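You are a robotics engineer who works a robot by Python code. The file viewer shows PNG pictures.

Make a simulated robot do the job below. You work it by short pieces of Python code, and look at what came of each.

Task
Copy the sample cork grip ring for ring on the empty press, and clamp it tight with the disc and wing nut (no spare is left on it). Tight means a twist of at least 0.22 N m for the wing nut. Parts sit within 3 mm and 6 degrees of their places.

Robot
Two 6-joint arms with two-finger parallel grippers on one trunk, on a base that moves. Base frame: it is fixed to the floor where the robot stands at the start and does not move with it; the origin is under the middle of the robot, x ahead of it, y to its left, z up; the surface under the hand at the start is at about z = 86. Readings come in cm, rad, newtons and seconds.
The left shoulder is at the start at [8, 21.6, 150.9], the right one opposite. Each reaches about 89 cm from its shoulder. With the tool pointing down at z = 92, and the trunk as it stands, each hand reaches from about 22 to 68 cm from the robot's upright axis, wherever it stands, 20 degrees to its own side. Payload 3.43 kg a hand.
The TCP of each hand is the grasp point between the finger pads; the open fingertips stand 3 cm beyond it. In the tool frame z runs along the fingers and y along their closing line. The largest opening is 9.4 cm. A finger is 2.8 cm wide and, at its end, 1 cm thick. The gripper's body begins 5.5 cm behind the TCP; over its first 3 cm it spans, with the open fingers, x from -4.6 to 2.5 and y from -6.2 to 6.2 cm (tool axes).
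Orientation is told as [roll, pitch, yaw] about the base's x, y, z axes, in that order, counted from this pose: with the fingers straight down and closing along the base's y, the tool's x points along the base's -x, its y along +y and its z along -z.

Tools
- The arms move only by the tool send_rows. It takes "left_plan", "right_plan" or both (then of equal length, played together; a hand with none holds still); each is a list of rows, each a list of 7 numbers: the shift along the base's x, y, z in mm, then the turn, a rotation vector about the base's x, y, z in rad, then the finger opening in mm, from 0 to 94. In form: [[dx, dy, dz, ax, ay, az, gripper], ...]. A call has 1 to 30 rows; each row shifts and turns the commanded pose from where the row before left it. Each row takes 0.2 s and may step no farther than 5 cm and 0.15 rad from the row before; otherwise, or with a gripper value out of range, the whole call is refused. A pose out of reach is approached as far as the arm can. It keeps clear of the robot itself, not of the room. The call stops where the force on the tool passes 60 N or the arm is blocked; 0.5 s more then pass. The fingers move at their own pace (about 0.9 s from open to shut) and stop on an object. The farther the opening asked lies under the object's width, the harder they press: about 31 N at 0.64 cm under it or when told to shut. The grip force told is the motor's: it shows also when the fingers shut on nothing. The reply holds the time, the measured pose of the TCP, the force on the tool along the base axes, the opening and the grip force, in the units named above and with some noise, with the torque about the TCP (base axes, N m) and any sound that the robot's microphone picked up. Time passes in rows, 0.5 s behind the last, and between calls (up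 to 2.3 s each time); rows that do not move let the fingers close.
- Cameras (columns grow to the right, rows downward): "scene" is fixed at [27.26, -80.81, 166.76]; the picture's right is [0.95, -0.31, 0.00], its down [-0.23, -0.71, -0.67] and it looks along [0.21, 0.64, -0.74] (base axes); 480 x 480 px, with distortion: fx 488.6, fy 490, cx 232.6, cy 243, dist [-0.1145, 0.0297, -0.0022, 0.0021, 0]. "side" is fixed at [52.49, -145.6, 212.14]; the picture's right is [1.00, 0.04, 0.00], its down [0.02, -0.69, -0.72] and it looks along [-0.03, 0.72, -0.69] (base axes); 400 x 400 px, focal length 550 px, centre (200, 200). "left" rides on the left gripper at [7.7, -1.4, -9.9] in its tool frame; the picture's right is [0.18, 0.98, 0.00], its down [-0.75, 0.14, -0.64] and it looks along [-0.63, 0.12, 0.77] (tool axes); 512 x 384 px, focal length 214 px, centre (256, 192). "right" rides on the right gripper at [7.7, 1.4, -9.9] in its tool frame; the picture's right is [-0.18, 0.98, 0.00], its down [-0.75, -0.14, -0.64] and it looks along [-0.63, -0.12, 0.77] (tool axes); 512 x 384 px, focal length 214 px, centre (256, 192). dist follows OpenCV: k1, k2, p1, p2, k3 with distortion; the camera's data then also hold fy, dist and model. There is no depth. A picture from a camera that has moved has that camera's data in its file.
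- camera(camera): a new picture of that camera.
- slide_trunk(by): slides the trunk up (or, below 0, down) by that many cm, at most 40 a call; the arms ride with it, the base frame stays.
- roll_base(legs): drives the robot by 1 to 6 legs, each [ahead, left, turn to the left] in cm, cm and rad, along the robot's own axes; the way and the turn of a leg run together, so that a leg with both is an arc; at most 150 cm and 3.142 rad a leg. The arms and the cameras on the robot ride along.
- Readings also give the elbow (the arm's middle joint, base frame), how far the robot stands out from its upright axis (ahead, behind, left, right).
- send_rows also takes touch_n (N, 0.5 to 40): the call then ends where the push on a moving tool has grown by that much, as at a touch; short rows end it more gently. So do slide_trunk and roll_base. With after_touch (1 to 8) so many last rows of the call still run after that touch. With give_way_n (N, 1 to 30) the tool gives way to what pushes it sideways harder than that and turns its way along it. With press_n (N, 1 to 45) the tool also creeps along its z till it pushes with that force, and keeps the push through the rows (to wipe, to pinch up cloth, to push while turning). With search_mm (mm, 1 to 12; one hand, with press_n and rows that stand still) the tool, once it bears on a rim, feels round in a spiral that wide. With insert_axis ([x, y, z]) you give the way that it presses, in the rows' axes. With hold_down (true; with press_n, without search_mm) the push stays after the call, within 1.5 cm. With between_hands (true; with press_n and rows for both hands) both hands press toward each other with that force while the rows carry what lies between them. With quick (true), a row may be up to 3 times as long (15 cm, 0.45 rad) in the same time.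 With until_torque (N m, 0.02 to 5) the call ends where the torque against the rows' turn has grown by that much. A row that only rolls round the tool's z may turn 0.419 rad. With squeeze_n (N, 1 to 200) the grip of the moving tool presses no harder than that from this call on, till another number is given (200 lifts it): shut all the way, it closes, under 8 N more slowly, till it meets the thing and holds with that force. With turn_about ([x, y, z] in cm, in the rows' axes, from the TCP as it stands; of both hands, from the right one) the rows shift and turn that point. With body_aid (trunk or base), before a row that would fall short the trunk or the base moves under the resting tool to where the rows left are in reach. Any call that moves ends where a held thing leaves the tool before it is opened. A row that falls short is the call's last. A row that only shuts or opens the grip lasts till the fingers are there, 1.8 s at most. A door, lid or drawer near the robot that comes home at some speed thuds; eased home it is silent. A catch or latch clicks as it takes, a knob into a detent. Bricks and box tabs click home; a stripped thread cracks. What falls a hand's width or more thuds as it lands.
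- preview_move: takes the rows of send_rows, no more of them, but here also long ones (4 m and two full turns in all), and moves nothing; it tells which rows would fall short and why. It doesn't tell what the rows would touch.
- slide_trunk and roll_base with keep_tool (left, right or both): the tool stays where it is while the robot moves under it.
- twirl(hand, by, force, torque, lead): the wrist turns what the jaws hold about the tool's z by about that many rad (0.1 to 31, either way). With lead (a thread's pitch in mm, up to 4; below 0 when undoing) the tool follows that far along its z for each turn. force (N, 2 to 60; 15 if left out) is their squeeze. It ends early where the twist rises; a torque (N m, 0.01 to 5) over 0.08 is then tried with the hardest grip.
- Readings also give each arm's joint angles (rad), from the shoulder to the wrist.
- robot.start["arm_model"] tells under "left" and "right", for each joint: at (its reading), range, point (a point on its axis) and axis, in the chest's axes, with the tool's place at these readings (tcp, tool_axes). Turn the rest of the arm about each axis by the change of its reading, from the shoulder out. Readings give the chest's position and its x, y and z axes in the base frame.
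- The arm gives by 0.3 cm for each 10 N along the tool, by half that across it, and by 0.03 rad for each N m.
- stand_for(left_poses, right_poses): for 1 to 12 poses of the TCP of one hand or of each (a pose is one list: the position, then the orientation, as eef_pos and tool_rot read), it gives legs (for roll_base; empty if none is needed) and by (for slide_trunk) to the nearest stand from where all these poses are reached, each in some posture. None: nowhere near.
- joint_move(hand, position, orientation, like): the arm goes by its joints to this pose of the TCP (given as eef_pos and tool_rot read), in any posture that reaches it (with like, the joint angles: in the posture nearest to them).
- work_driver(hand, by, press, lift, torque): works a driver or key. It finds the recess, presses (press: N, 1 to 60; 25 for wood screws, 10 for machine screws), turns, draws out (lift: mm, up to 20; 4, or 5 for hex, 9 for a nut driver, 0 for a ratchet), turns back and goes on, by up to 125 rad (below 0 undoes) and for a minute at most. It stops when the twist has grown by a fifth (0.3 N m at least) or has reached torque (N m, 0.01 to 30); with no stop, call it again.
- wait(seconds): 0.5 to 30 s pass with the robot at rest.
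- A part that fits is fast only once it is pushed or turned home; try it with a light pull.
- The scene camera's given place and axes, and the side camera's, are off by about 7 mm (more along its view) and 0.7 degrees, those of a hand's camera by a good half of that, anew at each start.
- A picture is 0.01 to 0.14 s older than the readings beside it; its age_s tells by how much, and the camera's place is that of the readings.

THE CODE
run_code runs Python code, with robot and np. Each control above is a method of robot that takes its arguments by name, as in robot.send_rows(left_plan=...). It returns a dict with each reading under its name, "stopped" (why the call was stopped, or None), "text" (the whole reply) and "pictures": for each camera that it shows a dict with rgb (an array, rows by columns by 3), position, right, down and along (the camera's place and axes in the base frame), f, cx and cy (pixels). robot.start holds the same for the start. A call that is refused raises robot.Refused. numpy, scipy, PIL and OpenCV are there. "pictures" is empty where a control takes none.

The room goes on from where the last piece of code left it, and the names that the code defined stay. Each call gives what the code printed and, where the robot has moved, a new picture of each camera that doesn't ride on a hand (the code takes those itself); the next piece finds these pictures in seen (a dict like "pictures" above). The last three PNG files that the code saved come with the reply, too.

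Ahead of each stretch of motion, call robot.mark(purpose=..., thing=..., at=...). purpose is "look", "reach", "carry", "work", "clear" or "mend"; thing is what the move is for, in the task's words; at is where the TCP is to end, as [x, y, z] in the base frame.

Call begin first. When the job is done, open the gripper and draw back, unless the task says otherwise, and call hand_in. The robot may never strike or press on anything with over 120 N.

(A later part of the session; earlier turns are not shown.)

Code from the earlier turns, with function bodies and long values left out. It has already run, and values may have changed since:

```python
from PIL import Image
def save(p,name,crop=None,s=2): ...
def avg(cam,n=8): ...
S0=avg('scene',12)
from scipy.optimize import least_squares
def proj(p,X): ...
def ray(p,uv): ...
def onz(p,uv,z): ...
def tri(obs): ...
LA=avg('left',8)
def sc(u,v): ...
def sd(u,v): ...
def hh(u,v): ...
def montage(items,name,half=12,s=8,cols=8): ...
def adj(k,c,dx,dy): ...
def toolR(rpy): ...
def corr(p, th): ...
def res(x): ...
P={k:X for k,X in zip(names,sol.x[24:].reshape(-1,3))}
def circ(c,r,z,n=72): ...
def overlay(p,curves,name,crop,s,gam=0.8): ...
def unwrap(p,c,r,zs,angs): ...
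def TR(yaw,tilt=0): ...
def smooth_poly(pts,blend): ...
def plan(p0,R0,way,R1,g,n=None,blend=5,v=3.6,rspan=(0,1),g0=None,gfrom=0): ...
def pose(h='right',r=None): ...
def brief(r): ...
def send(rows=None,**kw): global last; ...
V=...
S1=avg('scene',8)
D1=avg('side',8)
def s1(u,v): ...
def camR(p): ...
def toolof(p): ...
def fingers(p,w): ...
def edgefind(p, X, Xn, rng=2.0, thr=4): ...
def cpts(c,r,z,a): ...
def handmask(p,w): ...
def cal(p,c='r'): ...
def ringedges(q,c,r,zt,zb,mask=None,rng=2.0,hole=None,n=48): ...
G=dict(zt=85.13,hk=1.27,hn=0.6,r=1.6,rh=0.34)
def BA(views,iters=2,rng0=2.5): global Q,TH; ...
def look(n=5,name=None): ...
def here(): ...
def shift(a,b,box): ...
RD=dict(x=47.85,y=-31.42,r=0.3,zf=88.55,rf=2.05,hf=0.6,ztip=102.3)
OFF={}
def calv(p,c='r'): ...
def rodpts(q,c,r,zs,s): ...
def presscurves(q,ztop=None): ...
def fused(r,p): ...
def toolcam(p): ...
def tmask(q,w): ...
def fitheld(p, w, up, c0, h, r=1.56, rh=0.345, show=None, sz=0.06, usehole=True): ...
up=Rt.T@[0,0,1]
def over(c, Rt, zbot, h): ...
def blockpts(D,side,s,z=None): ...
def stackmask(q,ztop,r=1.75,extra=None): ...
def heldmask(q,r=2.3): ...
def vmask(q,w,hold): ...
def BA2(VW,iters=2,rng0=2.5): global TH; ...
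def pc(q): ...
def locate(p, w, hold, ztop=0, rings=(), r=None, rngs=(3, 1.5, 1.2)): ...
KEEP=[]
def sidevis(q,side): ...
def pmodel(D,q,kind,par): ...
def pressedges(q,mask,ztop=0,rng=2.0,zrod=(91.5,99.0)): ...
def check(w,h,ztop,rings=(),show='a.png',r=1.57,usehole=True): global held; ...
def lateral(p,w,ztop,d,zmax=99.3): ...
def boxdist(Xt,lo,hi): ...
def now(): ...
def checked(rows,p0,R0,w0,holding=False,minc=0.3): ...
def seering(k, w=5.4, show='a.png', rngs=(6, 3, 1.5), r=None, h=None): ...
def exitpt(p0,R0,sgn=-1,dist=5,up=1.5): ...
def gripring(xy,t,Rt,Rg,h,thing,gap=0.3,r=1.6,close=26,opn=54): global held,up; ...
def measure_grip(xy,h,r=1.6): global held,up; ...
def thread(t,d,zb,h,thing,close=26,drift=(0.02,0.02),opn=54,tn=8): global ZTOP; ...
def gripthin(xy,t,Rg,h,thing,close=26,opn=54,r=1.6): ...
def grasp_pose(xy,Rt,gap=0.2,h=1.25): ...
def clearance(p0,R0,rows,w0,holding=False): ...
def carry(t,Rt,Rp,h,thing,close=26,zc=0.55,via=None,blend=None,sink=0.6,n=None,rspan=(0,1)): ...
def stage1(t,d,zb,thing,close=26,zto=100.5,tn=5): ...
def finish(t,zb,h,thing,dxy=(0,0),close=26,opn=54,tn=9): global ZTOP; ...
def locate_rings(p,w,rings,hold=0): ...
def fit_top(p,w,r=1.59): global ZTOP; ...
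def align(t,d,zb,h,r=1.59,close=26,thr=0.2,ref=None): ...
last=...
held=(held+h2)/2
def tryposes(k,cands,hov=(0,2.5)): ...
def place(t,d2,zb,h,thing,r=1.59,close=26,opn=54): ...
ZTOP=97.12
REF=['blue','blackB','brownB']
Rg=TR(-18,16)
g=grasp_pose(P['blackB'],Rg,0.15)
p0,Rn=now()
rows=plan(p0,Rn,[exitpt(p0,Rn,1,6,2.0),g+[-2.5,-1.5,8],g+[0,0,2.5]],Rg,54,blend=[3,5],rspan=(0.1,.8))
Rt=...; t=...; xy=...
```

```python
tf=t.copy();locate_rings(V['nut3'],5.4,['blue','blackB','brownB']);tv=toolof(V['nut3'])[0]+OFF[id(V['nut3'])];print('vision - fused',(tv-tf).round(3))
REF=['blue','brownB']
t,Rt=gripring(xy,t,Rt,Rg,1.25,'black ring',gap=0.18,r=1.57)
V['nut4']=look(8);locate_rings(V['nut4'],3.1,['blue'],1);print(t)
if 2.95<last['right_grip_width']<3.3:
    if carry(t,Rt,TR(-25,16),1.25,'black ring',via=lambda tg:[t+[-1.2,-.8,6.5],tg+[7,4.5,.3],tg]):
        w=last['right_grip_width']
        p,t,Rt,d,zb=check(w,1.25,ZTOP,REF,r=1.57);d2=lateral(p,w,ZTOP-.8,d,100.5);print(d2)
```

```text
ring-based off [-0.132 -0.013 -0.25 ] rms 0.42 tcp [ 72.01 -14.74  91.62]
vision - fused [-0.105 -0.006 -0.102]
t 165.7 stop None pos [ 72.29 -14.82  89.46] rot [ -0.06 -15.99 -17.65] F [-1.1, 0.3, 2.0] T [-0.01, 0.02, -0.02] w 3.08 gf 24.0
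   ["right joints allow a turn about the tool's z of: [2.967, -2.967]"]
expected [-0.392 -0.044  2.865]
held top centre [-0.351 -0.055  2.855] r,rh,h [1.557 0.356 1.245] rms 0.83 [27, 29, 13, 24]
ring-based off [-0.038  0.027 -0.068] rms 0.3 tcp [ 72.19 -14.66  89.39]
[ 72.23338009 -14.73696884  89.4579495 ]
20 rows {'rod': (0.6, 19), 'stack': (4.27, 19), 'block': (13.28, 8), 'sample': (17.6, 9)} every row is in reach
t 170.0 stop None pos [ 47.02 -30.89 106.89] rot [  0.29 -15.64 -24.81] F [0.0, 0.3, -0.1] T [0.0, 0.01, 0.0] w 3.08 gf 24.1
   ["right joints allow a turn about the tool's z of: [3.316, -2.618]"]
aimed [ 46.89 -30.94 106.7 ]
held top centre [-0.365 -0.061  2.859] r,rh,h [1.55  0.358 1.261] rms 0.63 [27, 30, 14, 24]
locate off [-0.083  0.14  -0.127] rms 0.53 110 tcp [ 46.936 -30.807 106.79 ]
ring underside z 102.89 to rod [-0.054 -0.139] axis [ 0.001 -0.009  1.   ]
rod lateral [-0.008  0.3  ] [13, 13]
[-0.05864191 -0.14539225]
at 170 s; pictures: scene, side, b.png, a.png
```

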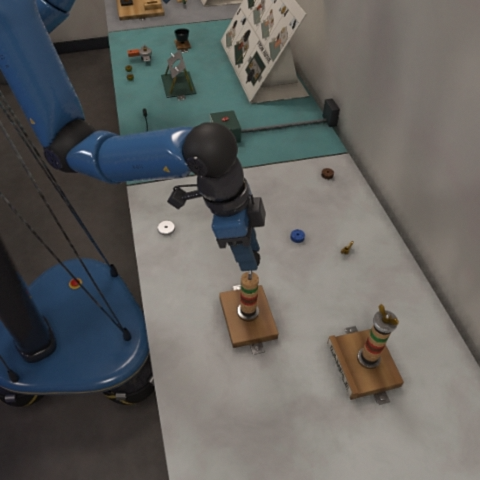

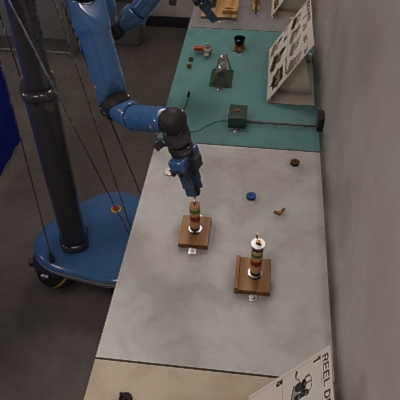

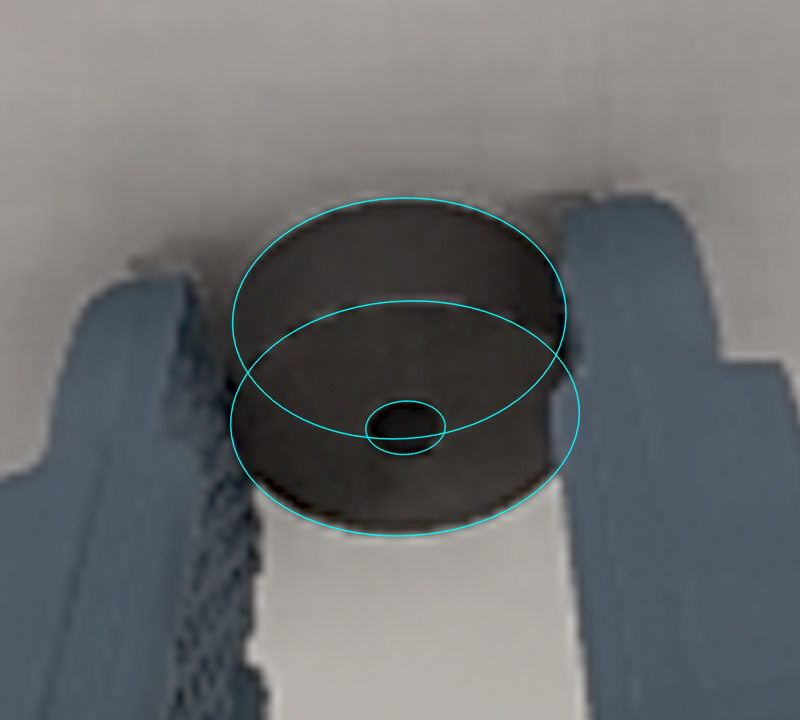

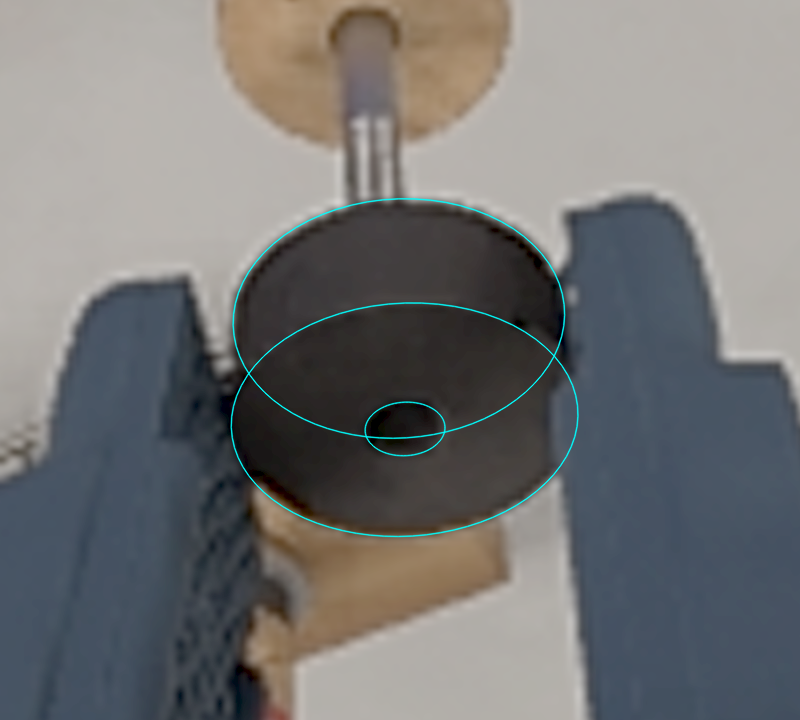

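```python
los=held-toolcam(p)['position'];los/=-(los@up);held=held-los*0.04
ok=place(t,d2+[.035,-.025],zb+.04,1.26,'black ring',r=1.57);print(ok)
if ok: z=fit_top(KEEP[-1],5.4,1.57)
```

```text
t 172.3 stop None pos [ 46.86 -31.16 104.49] rot [  0.29 -15.64 -24.81] F [0.6, 0.5, -0.7] T [0.01, 0.02, 0.02] w 3.08 gf 23.5
   ["right joints allow a turn about the tool's z of: [3.316, -2.443]"]
held top centre [-0.346 -0.036  2.813] r,rh,h [1.553 0.36  1.266] rms 0.72 [27, 30, 13]
locate off [0.008 0.162 0.006] rms 0.54 107 tcp [ 46.88  -31.031 104.463]
ring underside z 100.59 to rod [0.019 0.048] axis [ 0.001 -0.01   1.   ]
mid offset [0.01910784 0.04841461]
t 173.9 stop None pos [ 46.9  -31.17 102.4 ] rot [  0.23 -15.87 -24.58] F [1.3, 2.2, 2.1] T [-0.02, -0.02, 0.01] w 3.08 gf 24.3
   ["right joints allow a turn about the tool's z of: [3.316, -2.443]"]
t 174.8 stop None pos [ 47.01 -31.19 102.27] rot [  0.4  -15.81 -24.92] F [0.4, -0.2, -0.3] T [0.03, 0.01, 0.02] w 5.42 gf 0.0
   ["right joints allow a turn about the tool's z of: [3.316, -2.443]"]
locate off [ 0.027  0.063 -0.145] rms 0.58 114 tcp [ 46.929 -31.087 102.085]
True
stack top [-5.0000e-03 -1.1000e-02  9.9656e+01] model 99.64
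at 175 s; pictures: scene, side, b.png, c.png
```

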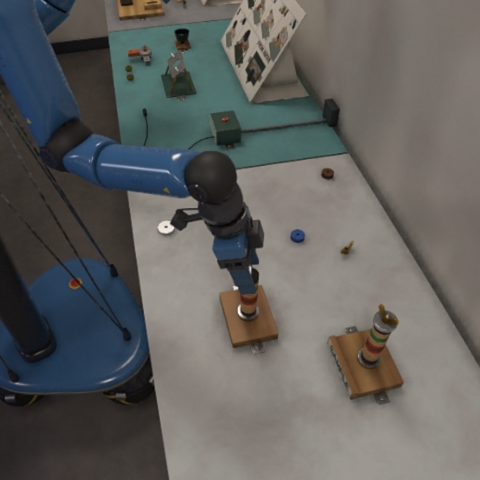

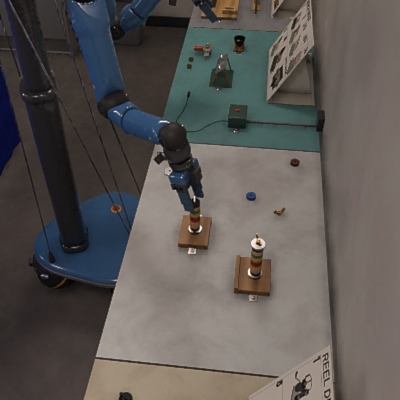

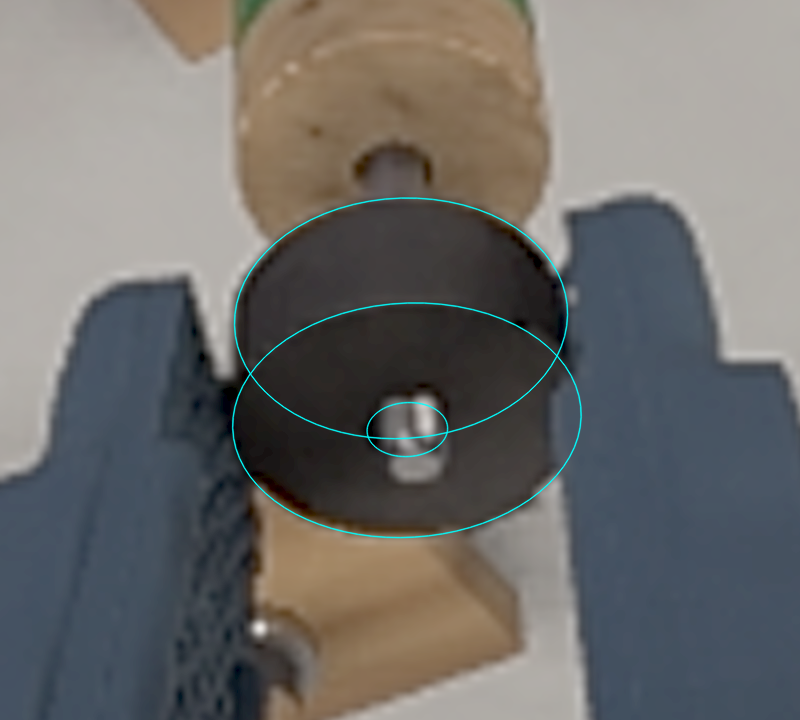

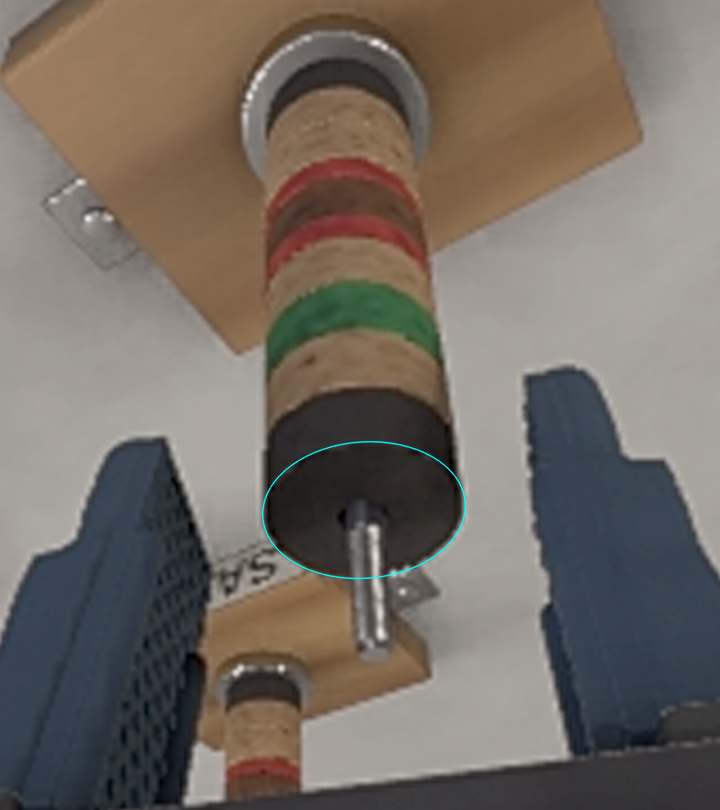

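```python
ZTOP=99.65
S2=avg('scene',10);D2=avg('side',10)
x=np.r_[P['disc'][:2],2.05,0.7];qs=[cal(S1,'s'),cal(D1,'d'),cal(S0,'s')]
for rng in(2.5,1.5,1.2):
    E=[(q,)+e for q in qs for e in ringedges(q,x[:2],x[2],G['zt']+x[3],G['zt'],None,rng)]
    x=least_squares(lambda x:np.concatenate([(((proj(q,cpts(x[:2],x[2],G['zt']+(0 if k=='b' else x[3]),a))-e)*nr).sum(1))/.4 for q,k,a,e,nr in E]+[[(x[3]-.7)/.2]]),x,loss='soft_l1').x
print(x);P['disc']=np.r_[x[:2],G['zt']+x[3]]
Image.fromarray(np.hstack([overlay(q,[circ(x,x[2],G['zt']+x[3]),circ(x,x[2],G['zt'])],None,c,16,.9) for q,c in zip(qs,[(151,212,181,242),(155,157,185,187),(151,212,181,242)])])).save('a.png')
p0,Rn=now()
for yaw,tilt,off in [(-15,0,.6),(-15,-1,.6),(-15,-2,.6),(-15,-3,.5),(-15,-4,.4)]:
    Rg=TR(yaw,tilt);fw=np.array([np.cos(np.radians(yaw)),np.sin(np.radians(yaw)),0]);g=grasp_pose(P['disc']+off*fw,Rg,0.1,.7)
    rows=plan(p0,Rn,[exitpt(p0,Rn,-1,5.5,2.0),g+4*fw+[0,-1.5,5],g+0.6*fw+[0,0,1.6]],Rg,62,blend=[3,3],rspan=(0.1,.75))
    print(yaw,tilt,off,robot.preview_move(right_plan=rows+[[*(-6*fw[:2]),-17,0,0,0,62]])['text'][:140],len(rows))
```

```text
[38.11794106 -2.2178908   1.8310862   0.35676715]
-15 0 0.6 every row is in reach 14
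-15 -1 0.6 every row is in reach 14
-15 -2 0.6 every row is in reach 14
-15 -3 0.5 every row is in reach 14
-15 -4 0.4 every row is in reach 14
at 175 s; pictures: scene, side, a.png
```

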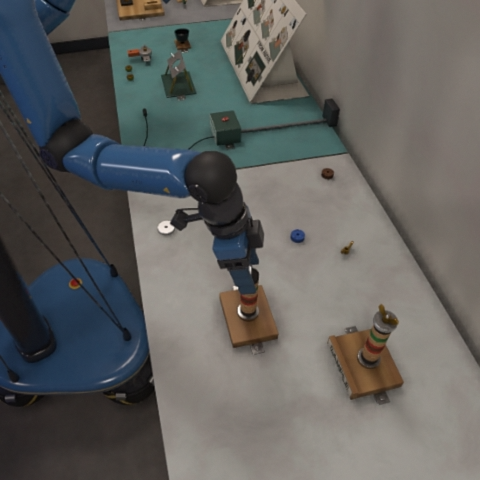

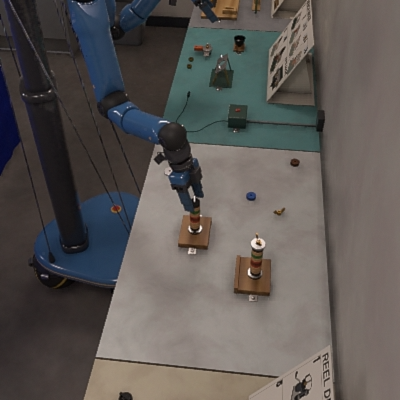

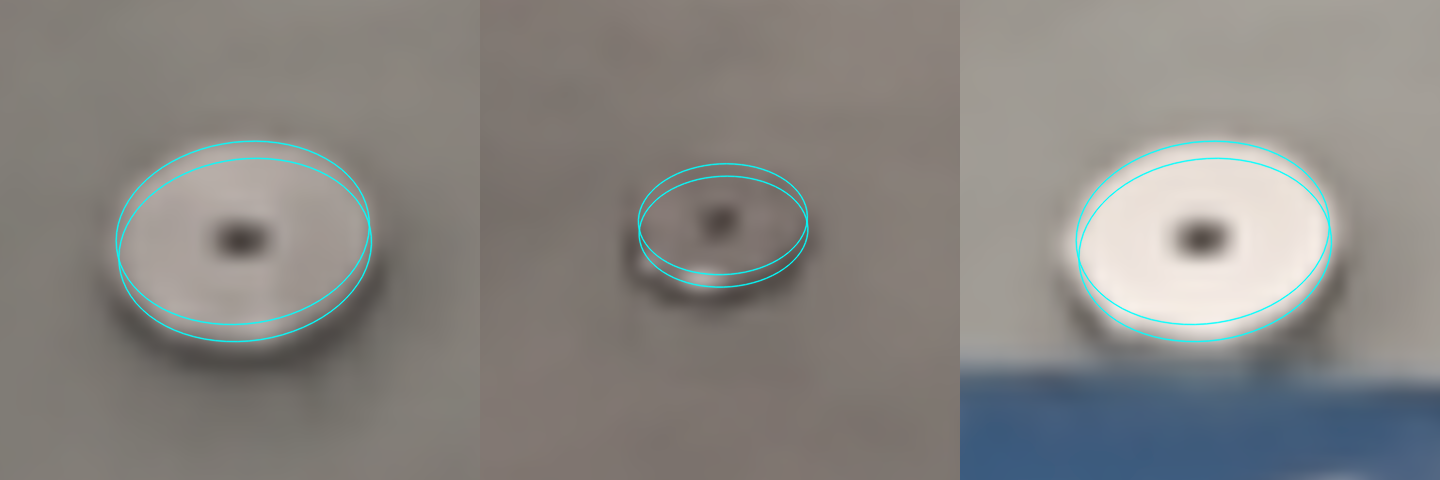

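```python
P['disc']=np.array([37.97,-2.75,G['zt']+.8])
yaw=-15;Rg=TR(yaw,-1);fw=np.array([np.cos(np.radians(yaw)),np.sin(np.radians(yaw)),0]);g=grasp_pose(P['disc']+.55*fw,Rg,0.1,.8)
rows=plan(p0,Rn,[exitpt(p0,Rn,-1,5.5,2.0),g+4*fw+[0,-1.5,5],g+0.5*fw+[0,0,1.7]],Rg,64,blend=[3,3],rspan=(0.1,.75),n=15)
if checked(rows,p0,Rn,5.4,minc=0.15):
    robot.mark(purpose='reach',thing='disc',at=g.tolist());send(rows)
    p=look(8);KEEP.append(p);t,Rt=now();OFF[id(p)]=t-toolof(p)[0];q=calv(p)
    overlay(q,[circ(P['disc'],2.05,G['zt']+.8),circ(P['disc'],2.05,G['zt']),circ(P['disc'],.34,G['zt']+.8)],'a.png',(186,85,326,200),7,.8)
```

```text
15 rows {'rod': (2.65, 1), 'stack': (1.41, 0), 'block': (9.21, 7), 'sample': (16.95, 0)} every row is in reach
t 178.1 stop None pos [38.62 -2.88 91.02] rot [  0.     0.63 -15.01] F [0.5, -0.3, 0.0] T [0.0, 0.0, 0.02] w 6.4 gf 0.0
   ["right joints allow a turn about the tool's z of: [2.967, -2.967]"]
at 178 s; pictures: scene, side, a.png
```

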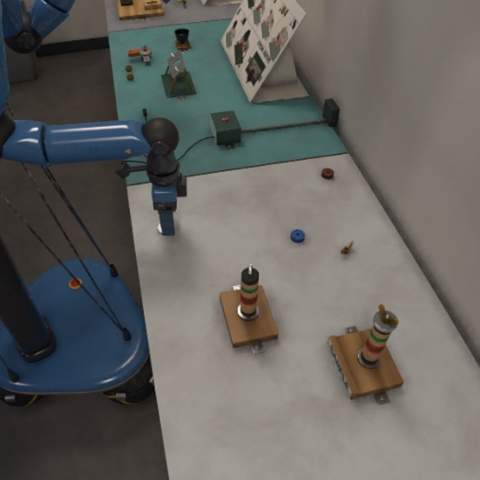

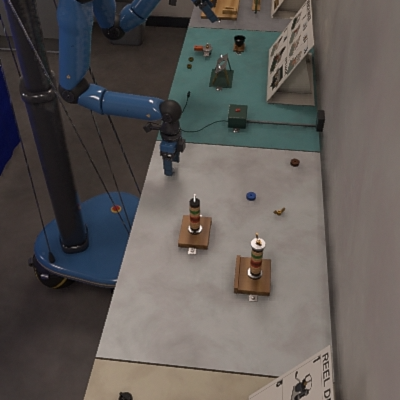

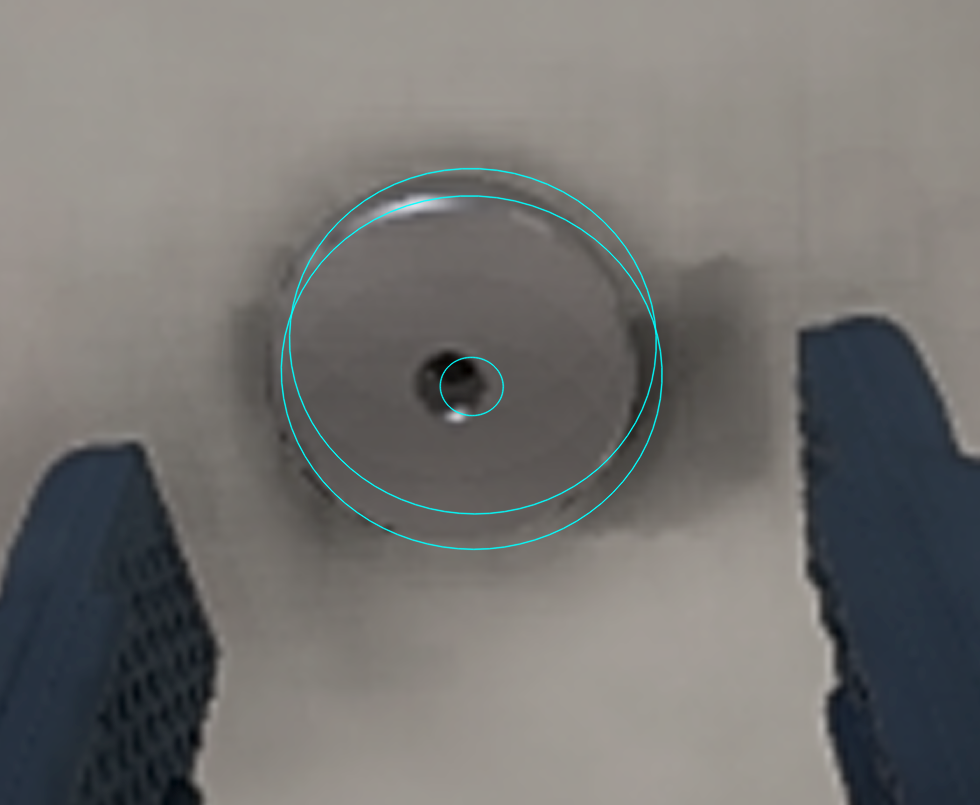

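```python
xy=onz(q,(186+452.5/7-.5,85+384.5/7-.5),G['zt']+.78)[:2];print(xy)
g=grasp_pose(xy+.5*fw[:2],Rg,0.12,.8);rows=plan(t,Rt,[g],Rg,64,n=4)+[[0,0,0,0,0,0,34]]
print(robot.preview_move(right_plan=rows)['text'])
robot.mark(purpose='reach',thing='disc',at=g.tolist());send(rows)
t,Rt=now();up=Rt.T@[0,0,1];c0=Rt.T@(np.r_[xy,G['zt']+.78]-t);print('expected',c0.round(3))
p=look(8);qt=toolcam(p)
def tcirc(c,r,dz=0):
    e1=np.array([1.,0,0])-up*up[0];e1/=np.linalg.norm(e1);e2=np.cross(up,e1);a=np.linspace(0,2*np.pi,72);return c+dz*up+r*(np.outer(np.cos(a),e1)+np.outer(np.sin(a),e2))
c0[1]=-.05
overlay(qt,[tcirc(c0,2.0),tcirc(c0,2.0,-.78),tcirc(c0,.35)],'a.png',(200,105,310,200),9,.7)
```

```text
[37.86495441 -2.93059413]
every row is in reach
t 180.4 stop None pos [38.44 -3.   89.01] rot [  0.06   1.09 -14.55] F [-0.2, -2.2, 0.8] T [-0.04, -0.02, -0.02] w 3.83 gf 18.2
   ["right joints allow a turn about the tool's z of: [2.967, -2.967]"]
expected [ 0.463 -0.132  2.663]
at 180 s; pictures: scene, side, a.png
```

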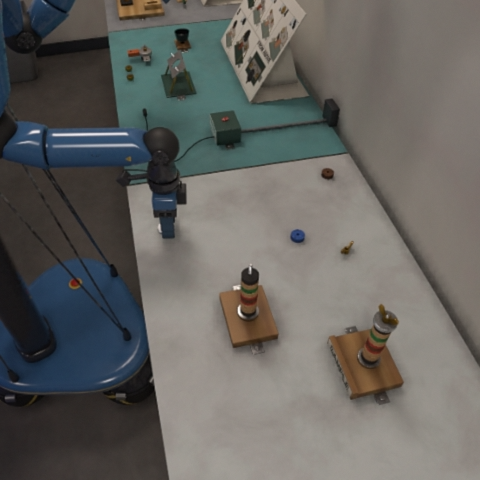

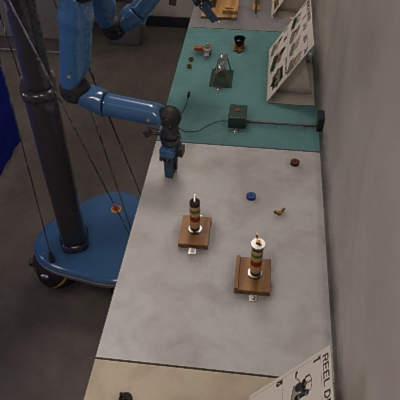

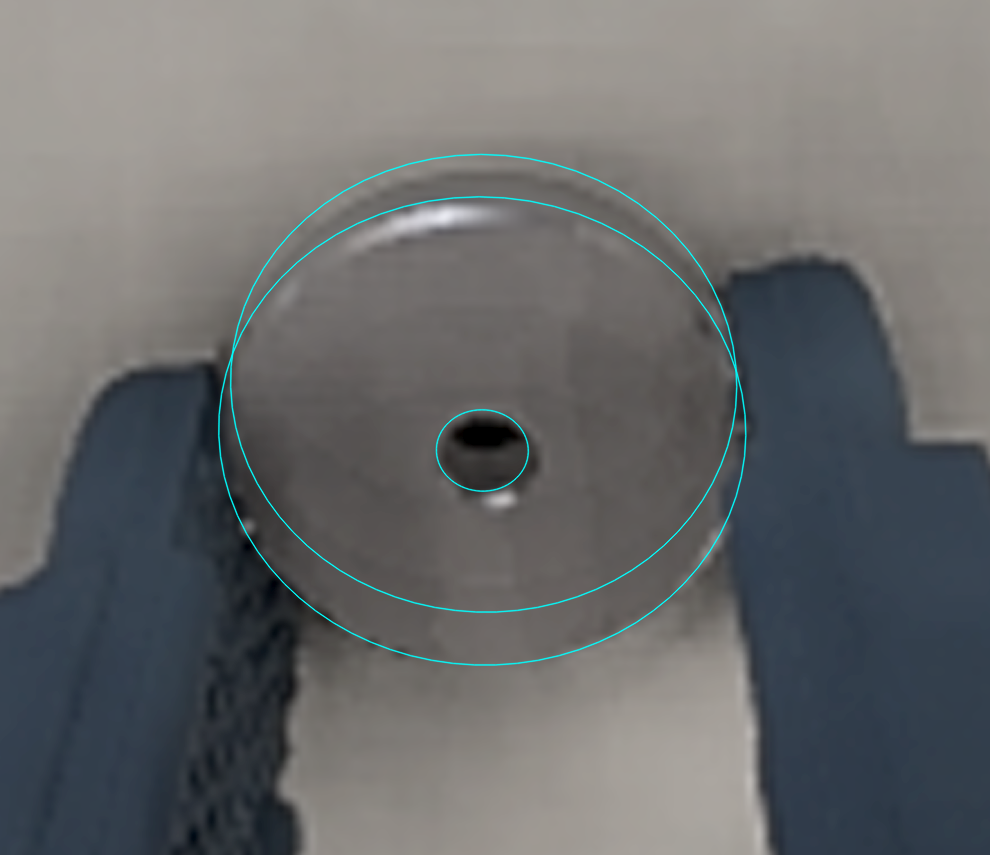

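```python
def onplane(qt,uv,c,up):
    d=ray(qt,uv);return qt['position']+d*((c-qt['position'])@up)/(d@up)
held=onplane(qt,(200+489.5/9-.5,105+458.5/9-.5),c0,up);print(held)
h_=fitheld(p,3.83,up,held,0.78,r=1.95,rh=.37,show='b.png')
if carry(t,Rt,TR(-22,-1),0.78,'disc',close=34,via=lambda tg:[t+[2.5,-1,3.5],tg+[3.2,6,-.2],tg],blend=[4,3.5],zc=.5,sink=.45):
    w=last['right_grip_width'];p=look(8);V['od']=p
    hh_=fitheld(p,w,up,held,0.78,r=1.95,rh=.37,show='a.png')
    t,Rt=locate(p,w,1,ZTOP,REF,r=last)
    for c in (held,hh_): cw=t+Rt@c;print(cw,RD['x']-cw[0],RD['y']-cw[1])
```

```text
[ 0.39026213 -0.0081981   2.66171815]
held top centre [ 0.408 -0.024  2.661] r,rh,h [1.984 0.356 0.67 ] rms 1.05 [24, 25, 11, 24]
20 rows {'rod': (-0.04, 19), 'stack': (2.83, 19), 'block': (11.28, 8), 'sample': (16.45, 19)} every row is in reach
at 180 s; pictures: scene, side, b.png
```

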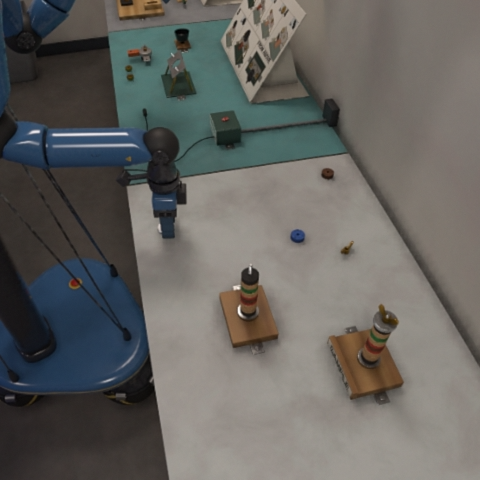

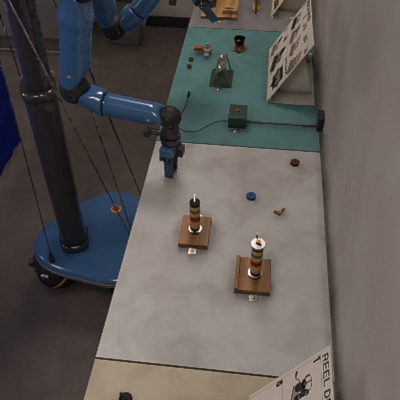

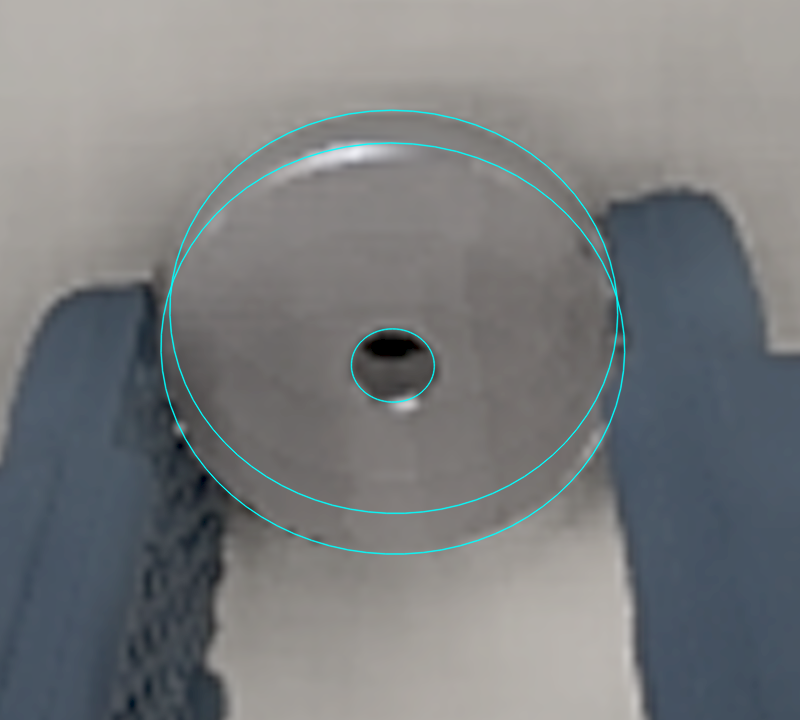

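```python
held=(held+h_)/2
if carry(t,Rt,TR(-22,-1),0.78,'disc',close=34,via=lambda tg:[t+[2.5,-1,3.5],tg+[3.2,6,-.2],tg],blend=[4,3.5],zc=.62,sink=.45):
    w=last['right_grip_width'];p=look(8);V['od']=p
    hh_=fitheld(p,w,up,held,0.75,r=1.97,rh=.36,show='a.png')
    t,Rt=locate(p,w,1,ZTOP,REF,r=last)
    for c in (held,hh_): cw=t+Rt@c;print(cw,RD['x']-cw[0],RD['y']-cw[1])
```

```text
20 rows {'rod': (0.08, 19), 'stack': (2.95, 19), 'block': (11.34, 8), 'sample': (16.5, 19)} every row is in reach
t 184.7 stop None pos [ 48.24 -31.72 106.24] rot [  0.17   0.97 -21.89] F [0.1, -0.2, -0.5] T [0.04, -0.01, -0.02] w 3.83 gf 18.5
   ["right joints allow a turn about the tool's z of: [3.316, -2.443]"]
aimed [ 48.3  -31.62 106.3 ]
held top centre [ 0.386 -0.037  2.662] r,rh,h [1.939 0.364 0.868] rms 1.23 [25, 28, 13, 24]
locate off [ 0.167  0.154 -0.001] rms 0.57 112 tcp [ 48.355 -31.587 106.249]
[ 47.93819677 -31.43782919 103.594236  ] -0.056741395009879625 -0.027086745678222002
[ 47.94270033 -31.4623131  103.59379657] -0.06124495255882323 -0.0026028412955199087
at 185 s; pictures: scene, side, a.png
```

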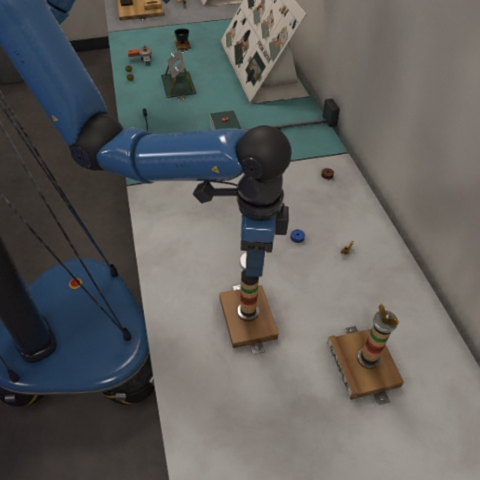

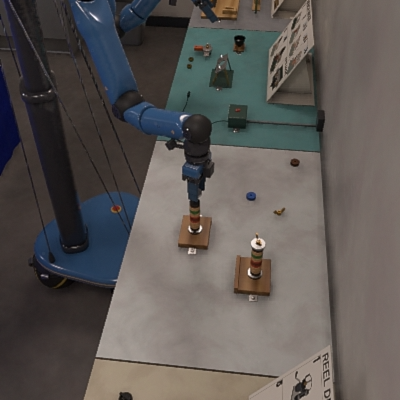

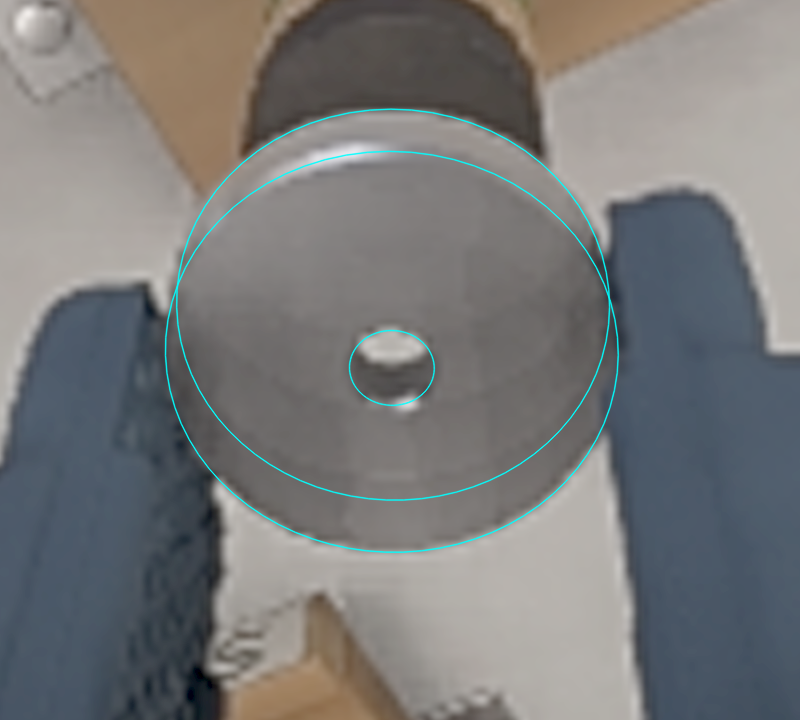

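```python
held=(held+hh_)/2;cw=t+Rt@held;zb=cw[2]-.78;d=np.array([RD['x']-cw[0],RD['y']-cw[1]])
if stage1(t,d,zb,'disc',34,zto=100.5,tn=7):
    p=look(6);t,Rt=locate(p,3.83,1,ZTOP,REF,r=last);cw=t+Rt@held;zb=cw[2]-.78;d=np.array([RD['x']-cw[0],RD['y']-cw[1]]);print(d,zb)
    overlay(toolcam(p),[tcirc(held,.36)],'a.png',(200,105,310,200),9,.7)
```

```text
t 187.1 stop None pos [ 48.31 -31.64 103.89] rot [  0.17   0.97 -21.89] F [-0.2, -0.3, -0.9] T [-0.03, 0.02, 0.01] w 3.83 gf 18.5
   ["right joints allow a turn about the tool's z of: [3.316, -2.443]"]
locate off [ 0.207 -0.118 -0.016] rms 0.61 113 tcp [ 48.393 -31.55  103.947]
[-0.09390807 -0.04949474] 100.51203498441802
at 187 s; pictures: scene, side, a.png
```

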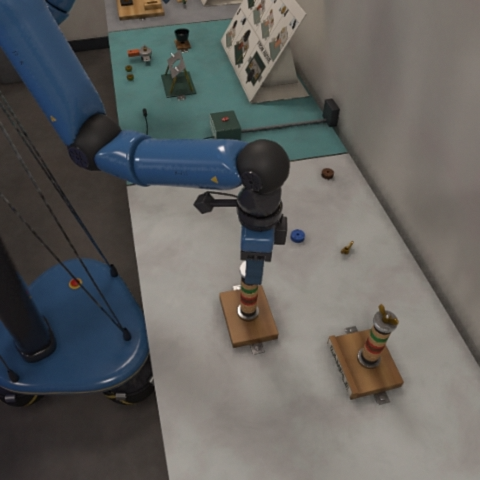

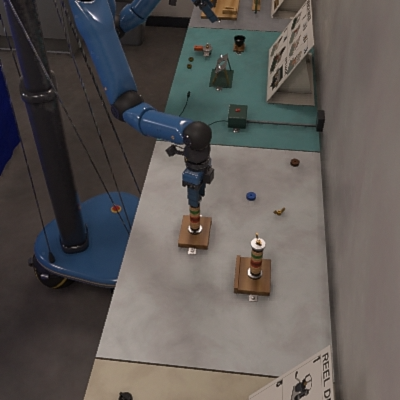

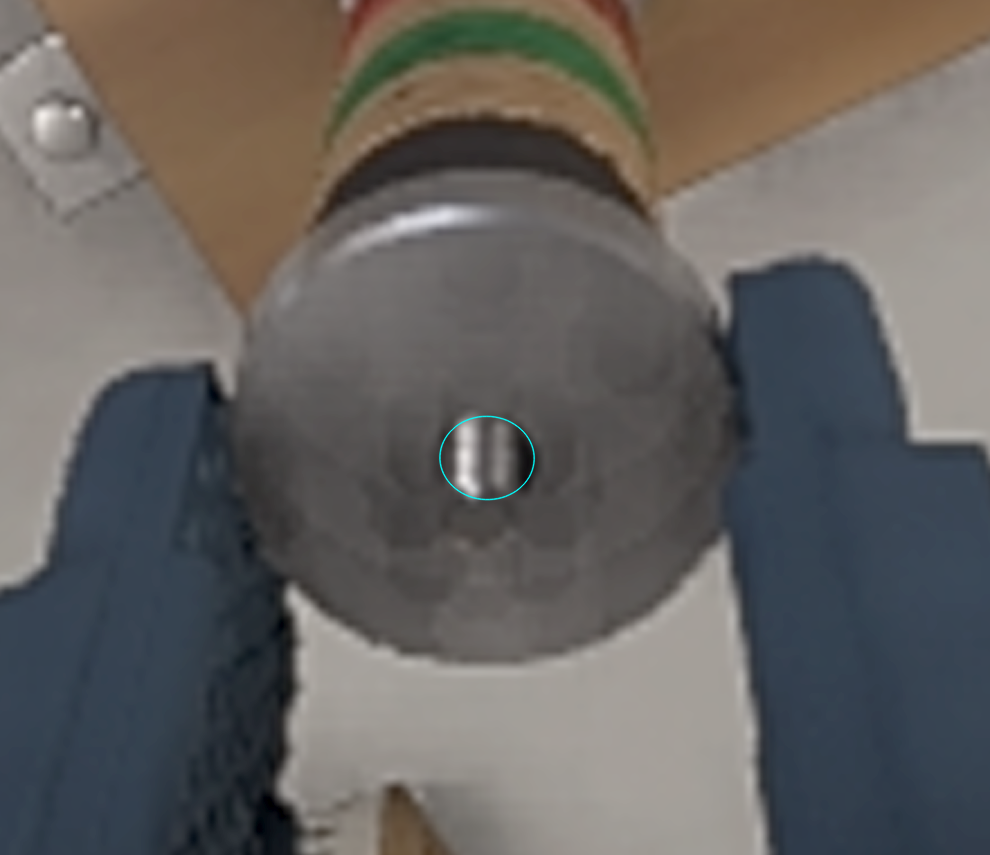

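```python
robot.mark(purpose='carry',thing='disc',at=[48.3,-31.6,103.05])
send([[-.65,-.45,-.5,0,0,0,34]]+[[0,0,-1.6,0,0,0,34]]*7,touch_n=4)
p=look(6);t,Rt=locate(p,3.83,1,ZTOP,REF,r=last);zb=(t+Rt@held)[2]-.78;print('underside',zb,'stack',ZTOP)
if zb<ZTOP+.15:
    robot.mark(purpose='clear',thing='disc',at=t.tolist());send([[0,0,0,0,0,0,60]])
    p=look(6);t,Rt=locate(p,6.0,1,ZTOP,REF,r=last);q=calv(p);c=(RD['x'],RD['y'])
    overlay(q,[circ(c,1.95,ZTOP+.78),circ(c,1.95,ZTOP)],'c.png',(186,70,326,210),6,.65)
```

```text
t 189.4 stop stopped in row 8 (right hand): the force on the tool changed by as much as was asked; the commanded pose now lies on the row's line, as far along as the tool got pos [ 48.21 -31.73 103.16] rot [  0.17   0.97 -21.89] F [-0.2, 0.5, 1.1] T [0.02, 0.03, 0.0] w 3.83 gf 18.1
   ["right joints allow a turn about the tool's z of: [3.316, -2.443]", "stopped in row 8 (right hand): the force on the tool changed by as much as was asked; the commanded pose now lies on the row's line, as far along as the tool got"]
locate off [ 0.182  0.022 -0.011] rms 0.56 111 tcp [ 48.318 -31.546 103.162]
underside 99.72748941620219 stack 99.65
t 190.2 stop None pos [ 48.15 -31.76 103.04] rot [  0.17   0.97 -21.89] F [0.6, 1.1, 0.0] T [-0.01, 0.03, 0.03] w 6.0 gf 0.1
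   ["right joints allow a turn about the tool's z of: [3.316, -2.443]"]
locate off [ 0.068  0.166 -0.024] rms 0.61 111 tcp [ 48.253 -31.601 103.13 ]
at 190 s; pictures: scene, side, c.png
```

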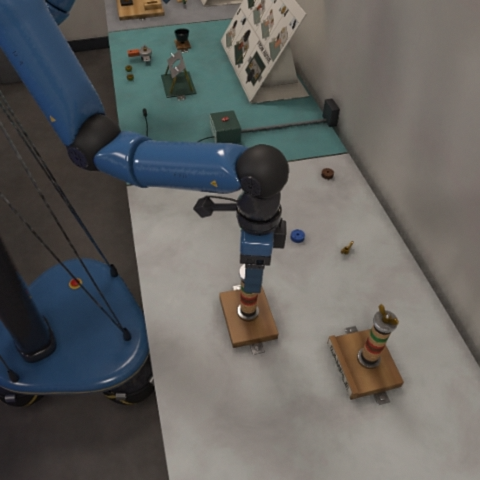

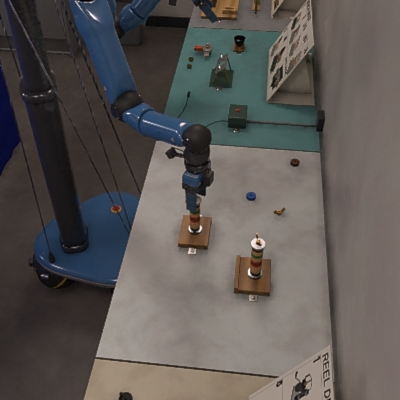

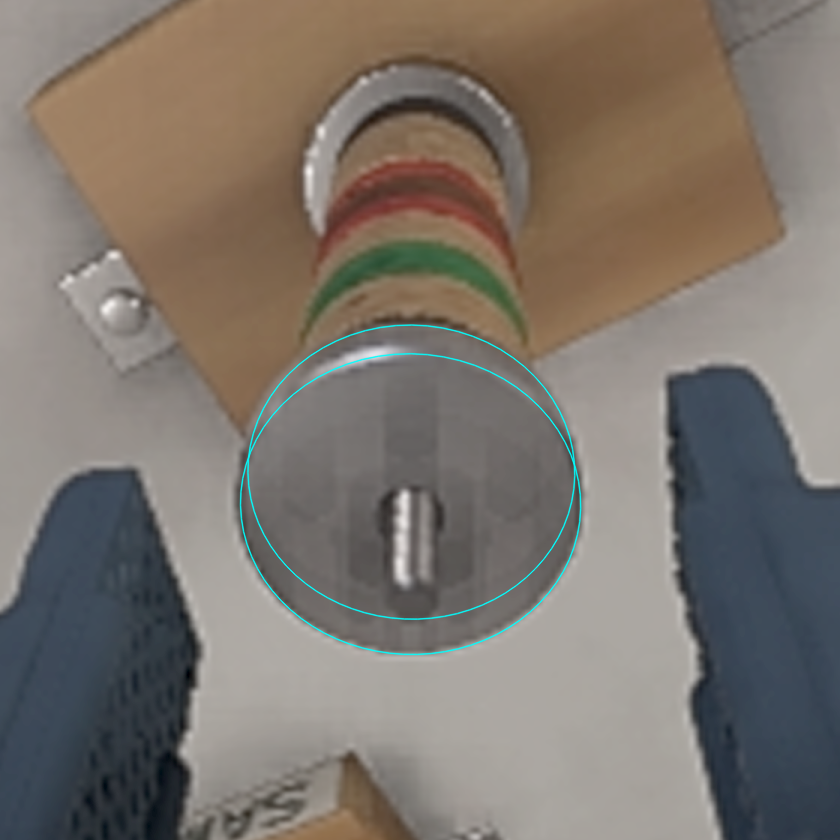

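```python
N0=np.array([74.35,-21.85,86.5])
OFF[id(V['nut2'])]=0.6*(np.array(V['nut2r']['right_eef_pos'])+[-.05,.05,0]-toolof(V['nut2'])[0])
NV=[('nut1',calv(V['nut1'])),('nut2',calv(V['nut2'])),('nut4',calv(V['nut4'])),('mid',calv(V['mid'])),('LA',cal(LA,'l')),('S2',cal(S2,'s'))]
ims=[];CR={}
for nm,q in NV:
    uv=proj(q,N0)[0];hf=42 if nm.startswith('nut') else 21
    cr=(int(uv[0])-hf,int(uv[1])-hf,int(uv[0])+hf,int(uv[1])+hf);s=252/hf;CR[nm]=(cr,s)
    ims.append(overlay(q,[],None,cr,s,.6));print(nm,cr,s,q['position'].round(1))
Image.fromarray(np.vstack([np.hstack(ims[:3]),np.hstack(ims[3:])])).save('a.png')
```

```text
nut1 (338, 26, 422, 110) 6.0 [ 64.7 -24.5 100.3]
nut2 (354, 47, 438, 131) 6.0 [ 64.9 -24.3  97.7]
nut4 (150, 152, 234, 236) 6.0 [ 62.8 -10.   97. ]
mid (82, 128, 124, 170) 12.0 [ 59.2   5.3 113. ]
LA (140, 88, 182, 130) 12.0 [ 55.6  -5.4 131. ]
S2 (325, 227, 367, 269) 12.0 [ 28.  -81.2 167.2]
at 190 s; pictures: a.png
```

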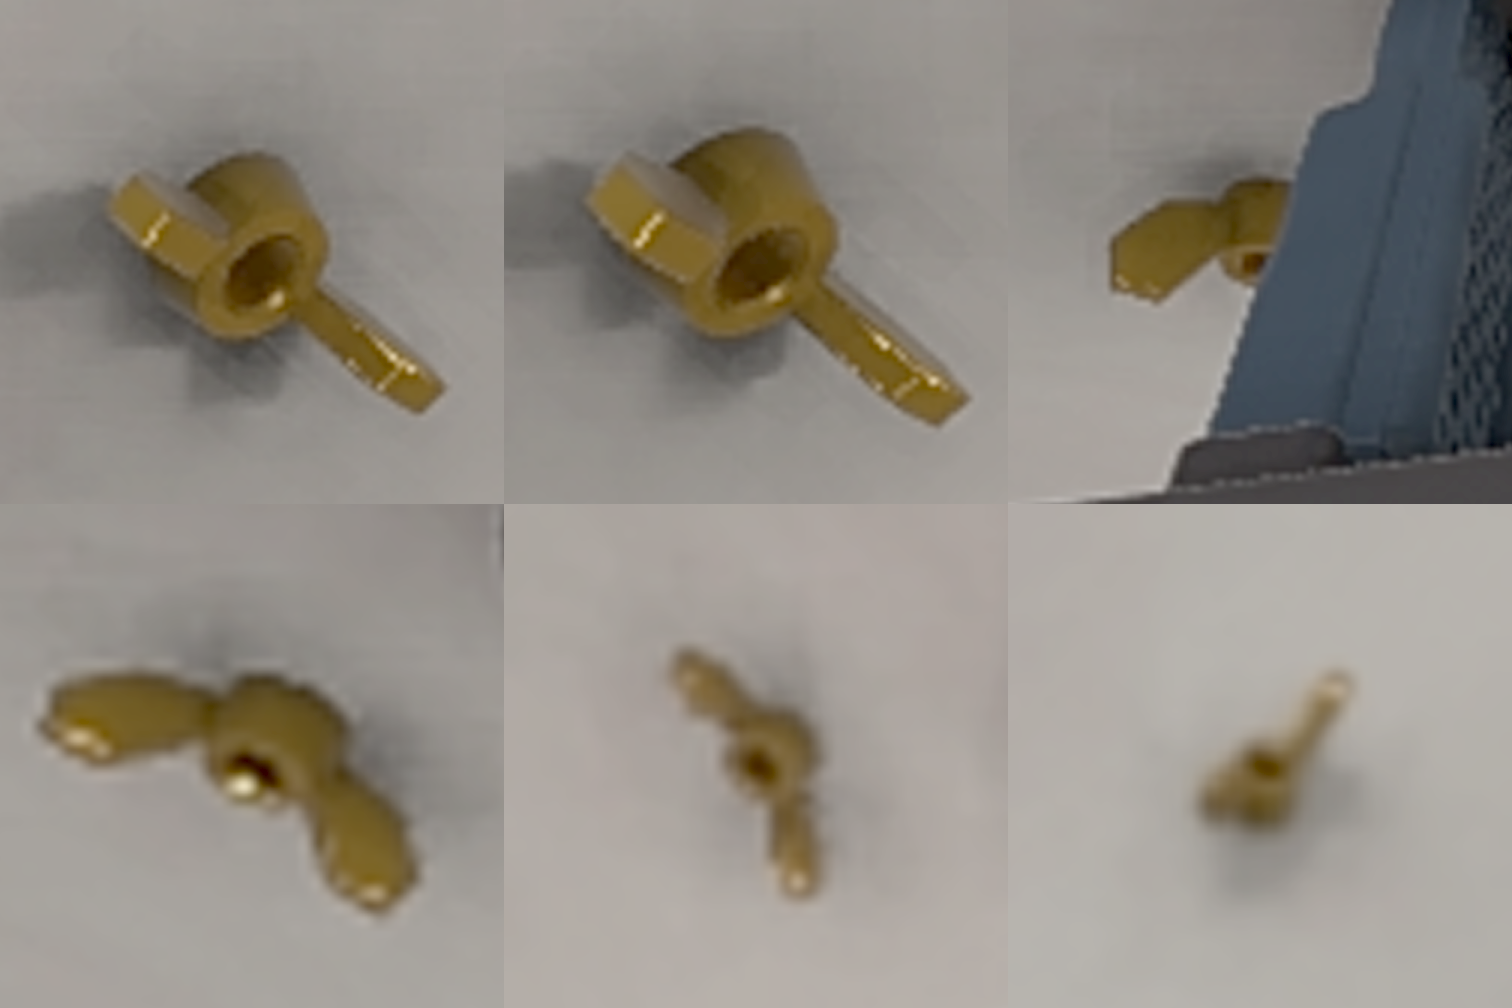

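```python
NQ=dict(NV)
def nuv(nm,u,v): (cr,s)=CR[nm];return (NQ[nm],(cr[0]+(u+.5)/s-.5,cr[1]+(v+.5)/s-.5))
hole=tri([nuv('nut1',265,271),nuv('nut2',260,265),nuv('mid',250,270),nuv('LA',256,262),nuv('S2',258,262)])
w1=tri([nuv('nut1',155,236),nuv('nut2',142,232),nuv('nut4',152,298),nuv('mid',102,252)])
w2=tri([nuv('nut1',388,378),nuv('nut2',396,386),nuv('mid',358,398)])
o1=tri([nuv('nut1',120,192),nuv('nut2',100,175),nuv('nut4',105,286),nuv('mid',45,221)])
o2=tri([nuv('nut1',434,400),nuv('nut2',450,412),nuv('mid',390,400)])
for k,v in dict(hole=hole,w1=w1,w2=w2,o1=o1,o2=o2).items(): print(k,v.round(2),(v[2]-G['zt']).round(2),np.linalg.norm((v-hole)[:2]).round(2))
wa=np.arctan2(*(o2-o1)[1::-1]);print(np.degrees(wa),np.degrees(np.arctan2(*(w2-w1)[1::-1])))
# outline of the near wing in its plane, from the side view
nrm=np.array([-np.sin(wa),np.cos(wa),0]);e=np.array([np.cos(wa),np.sin(wa),0])
for uv in [(104,240),(104,288),(152,300),(162,200),(215,200),(215,245)]:
    q,px=nuv('nut4',*uv);d=ray(q,px);X=q['position']+d*((hole+.18*nrm-q['position'])@nrm)/(d@nrm);print(uv,((X-hole)@e).round(2),(X[2]-G['zt']).round(2))
NUT=dict(rh=.68,hh=hole[2]-G['zt'])
ims=[overlay(q,[circ(hole,.68,hole[2]),circ(hole,.68,G['zt']),circ(hole,.37,hole[2])],None,CR[nm][0],CR[nm][1],.6) for nm,q in NV]
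Image.fromarray(np.vstack([np.hstack(ims[:3]),np.hstack(ims[3:])])).save('a.png')
```

```text
hole [ 74.33 -21.89  86.66] 1.1 0.0
w1 [ 73.1  -22.68  87.3 ] 1.74 1.46
w2 [ 75.89 -21.36  87.41] 1.85 1.65
o1 [ 72.42 -22.82  87.41] 1.85 2.12
o2 [ 76.21 -21.06  87.54] 1.98 2.06
24.781362027034817 25.43279344149776
(104, 240) -2.14 1.5
(104, 288) -2.01 2.22
(152, 300) -1.38 2.19
(162, 200) -1.51 0.58
(215, 200) -0.78 0.29
(215, 245) -0.67 1.03
at 190 s; pictures: a.png
```

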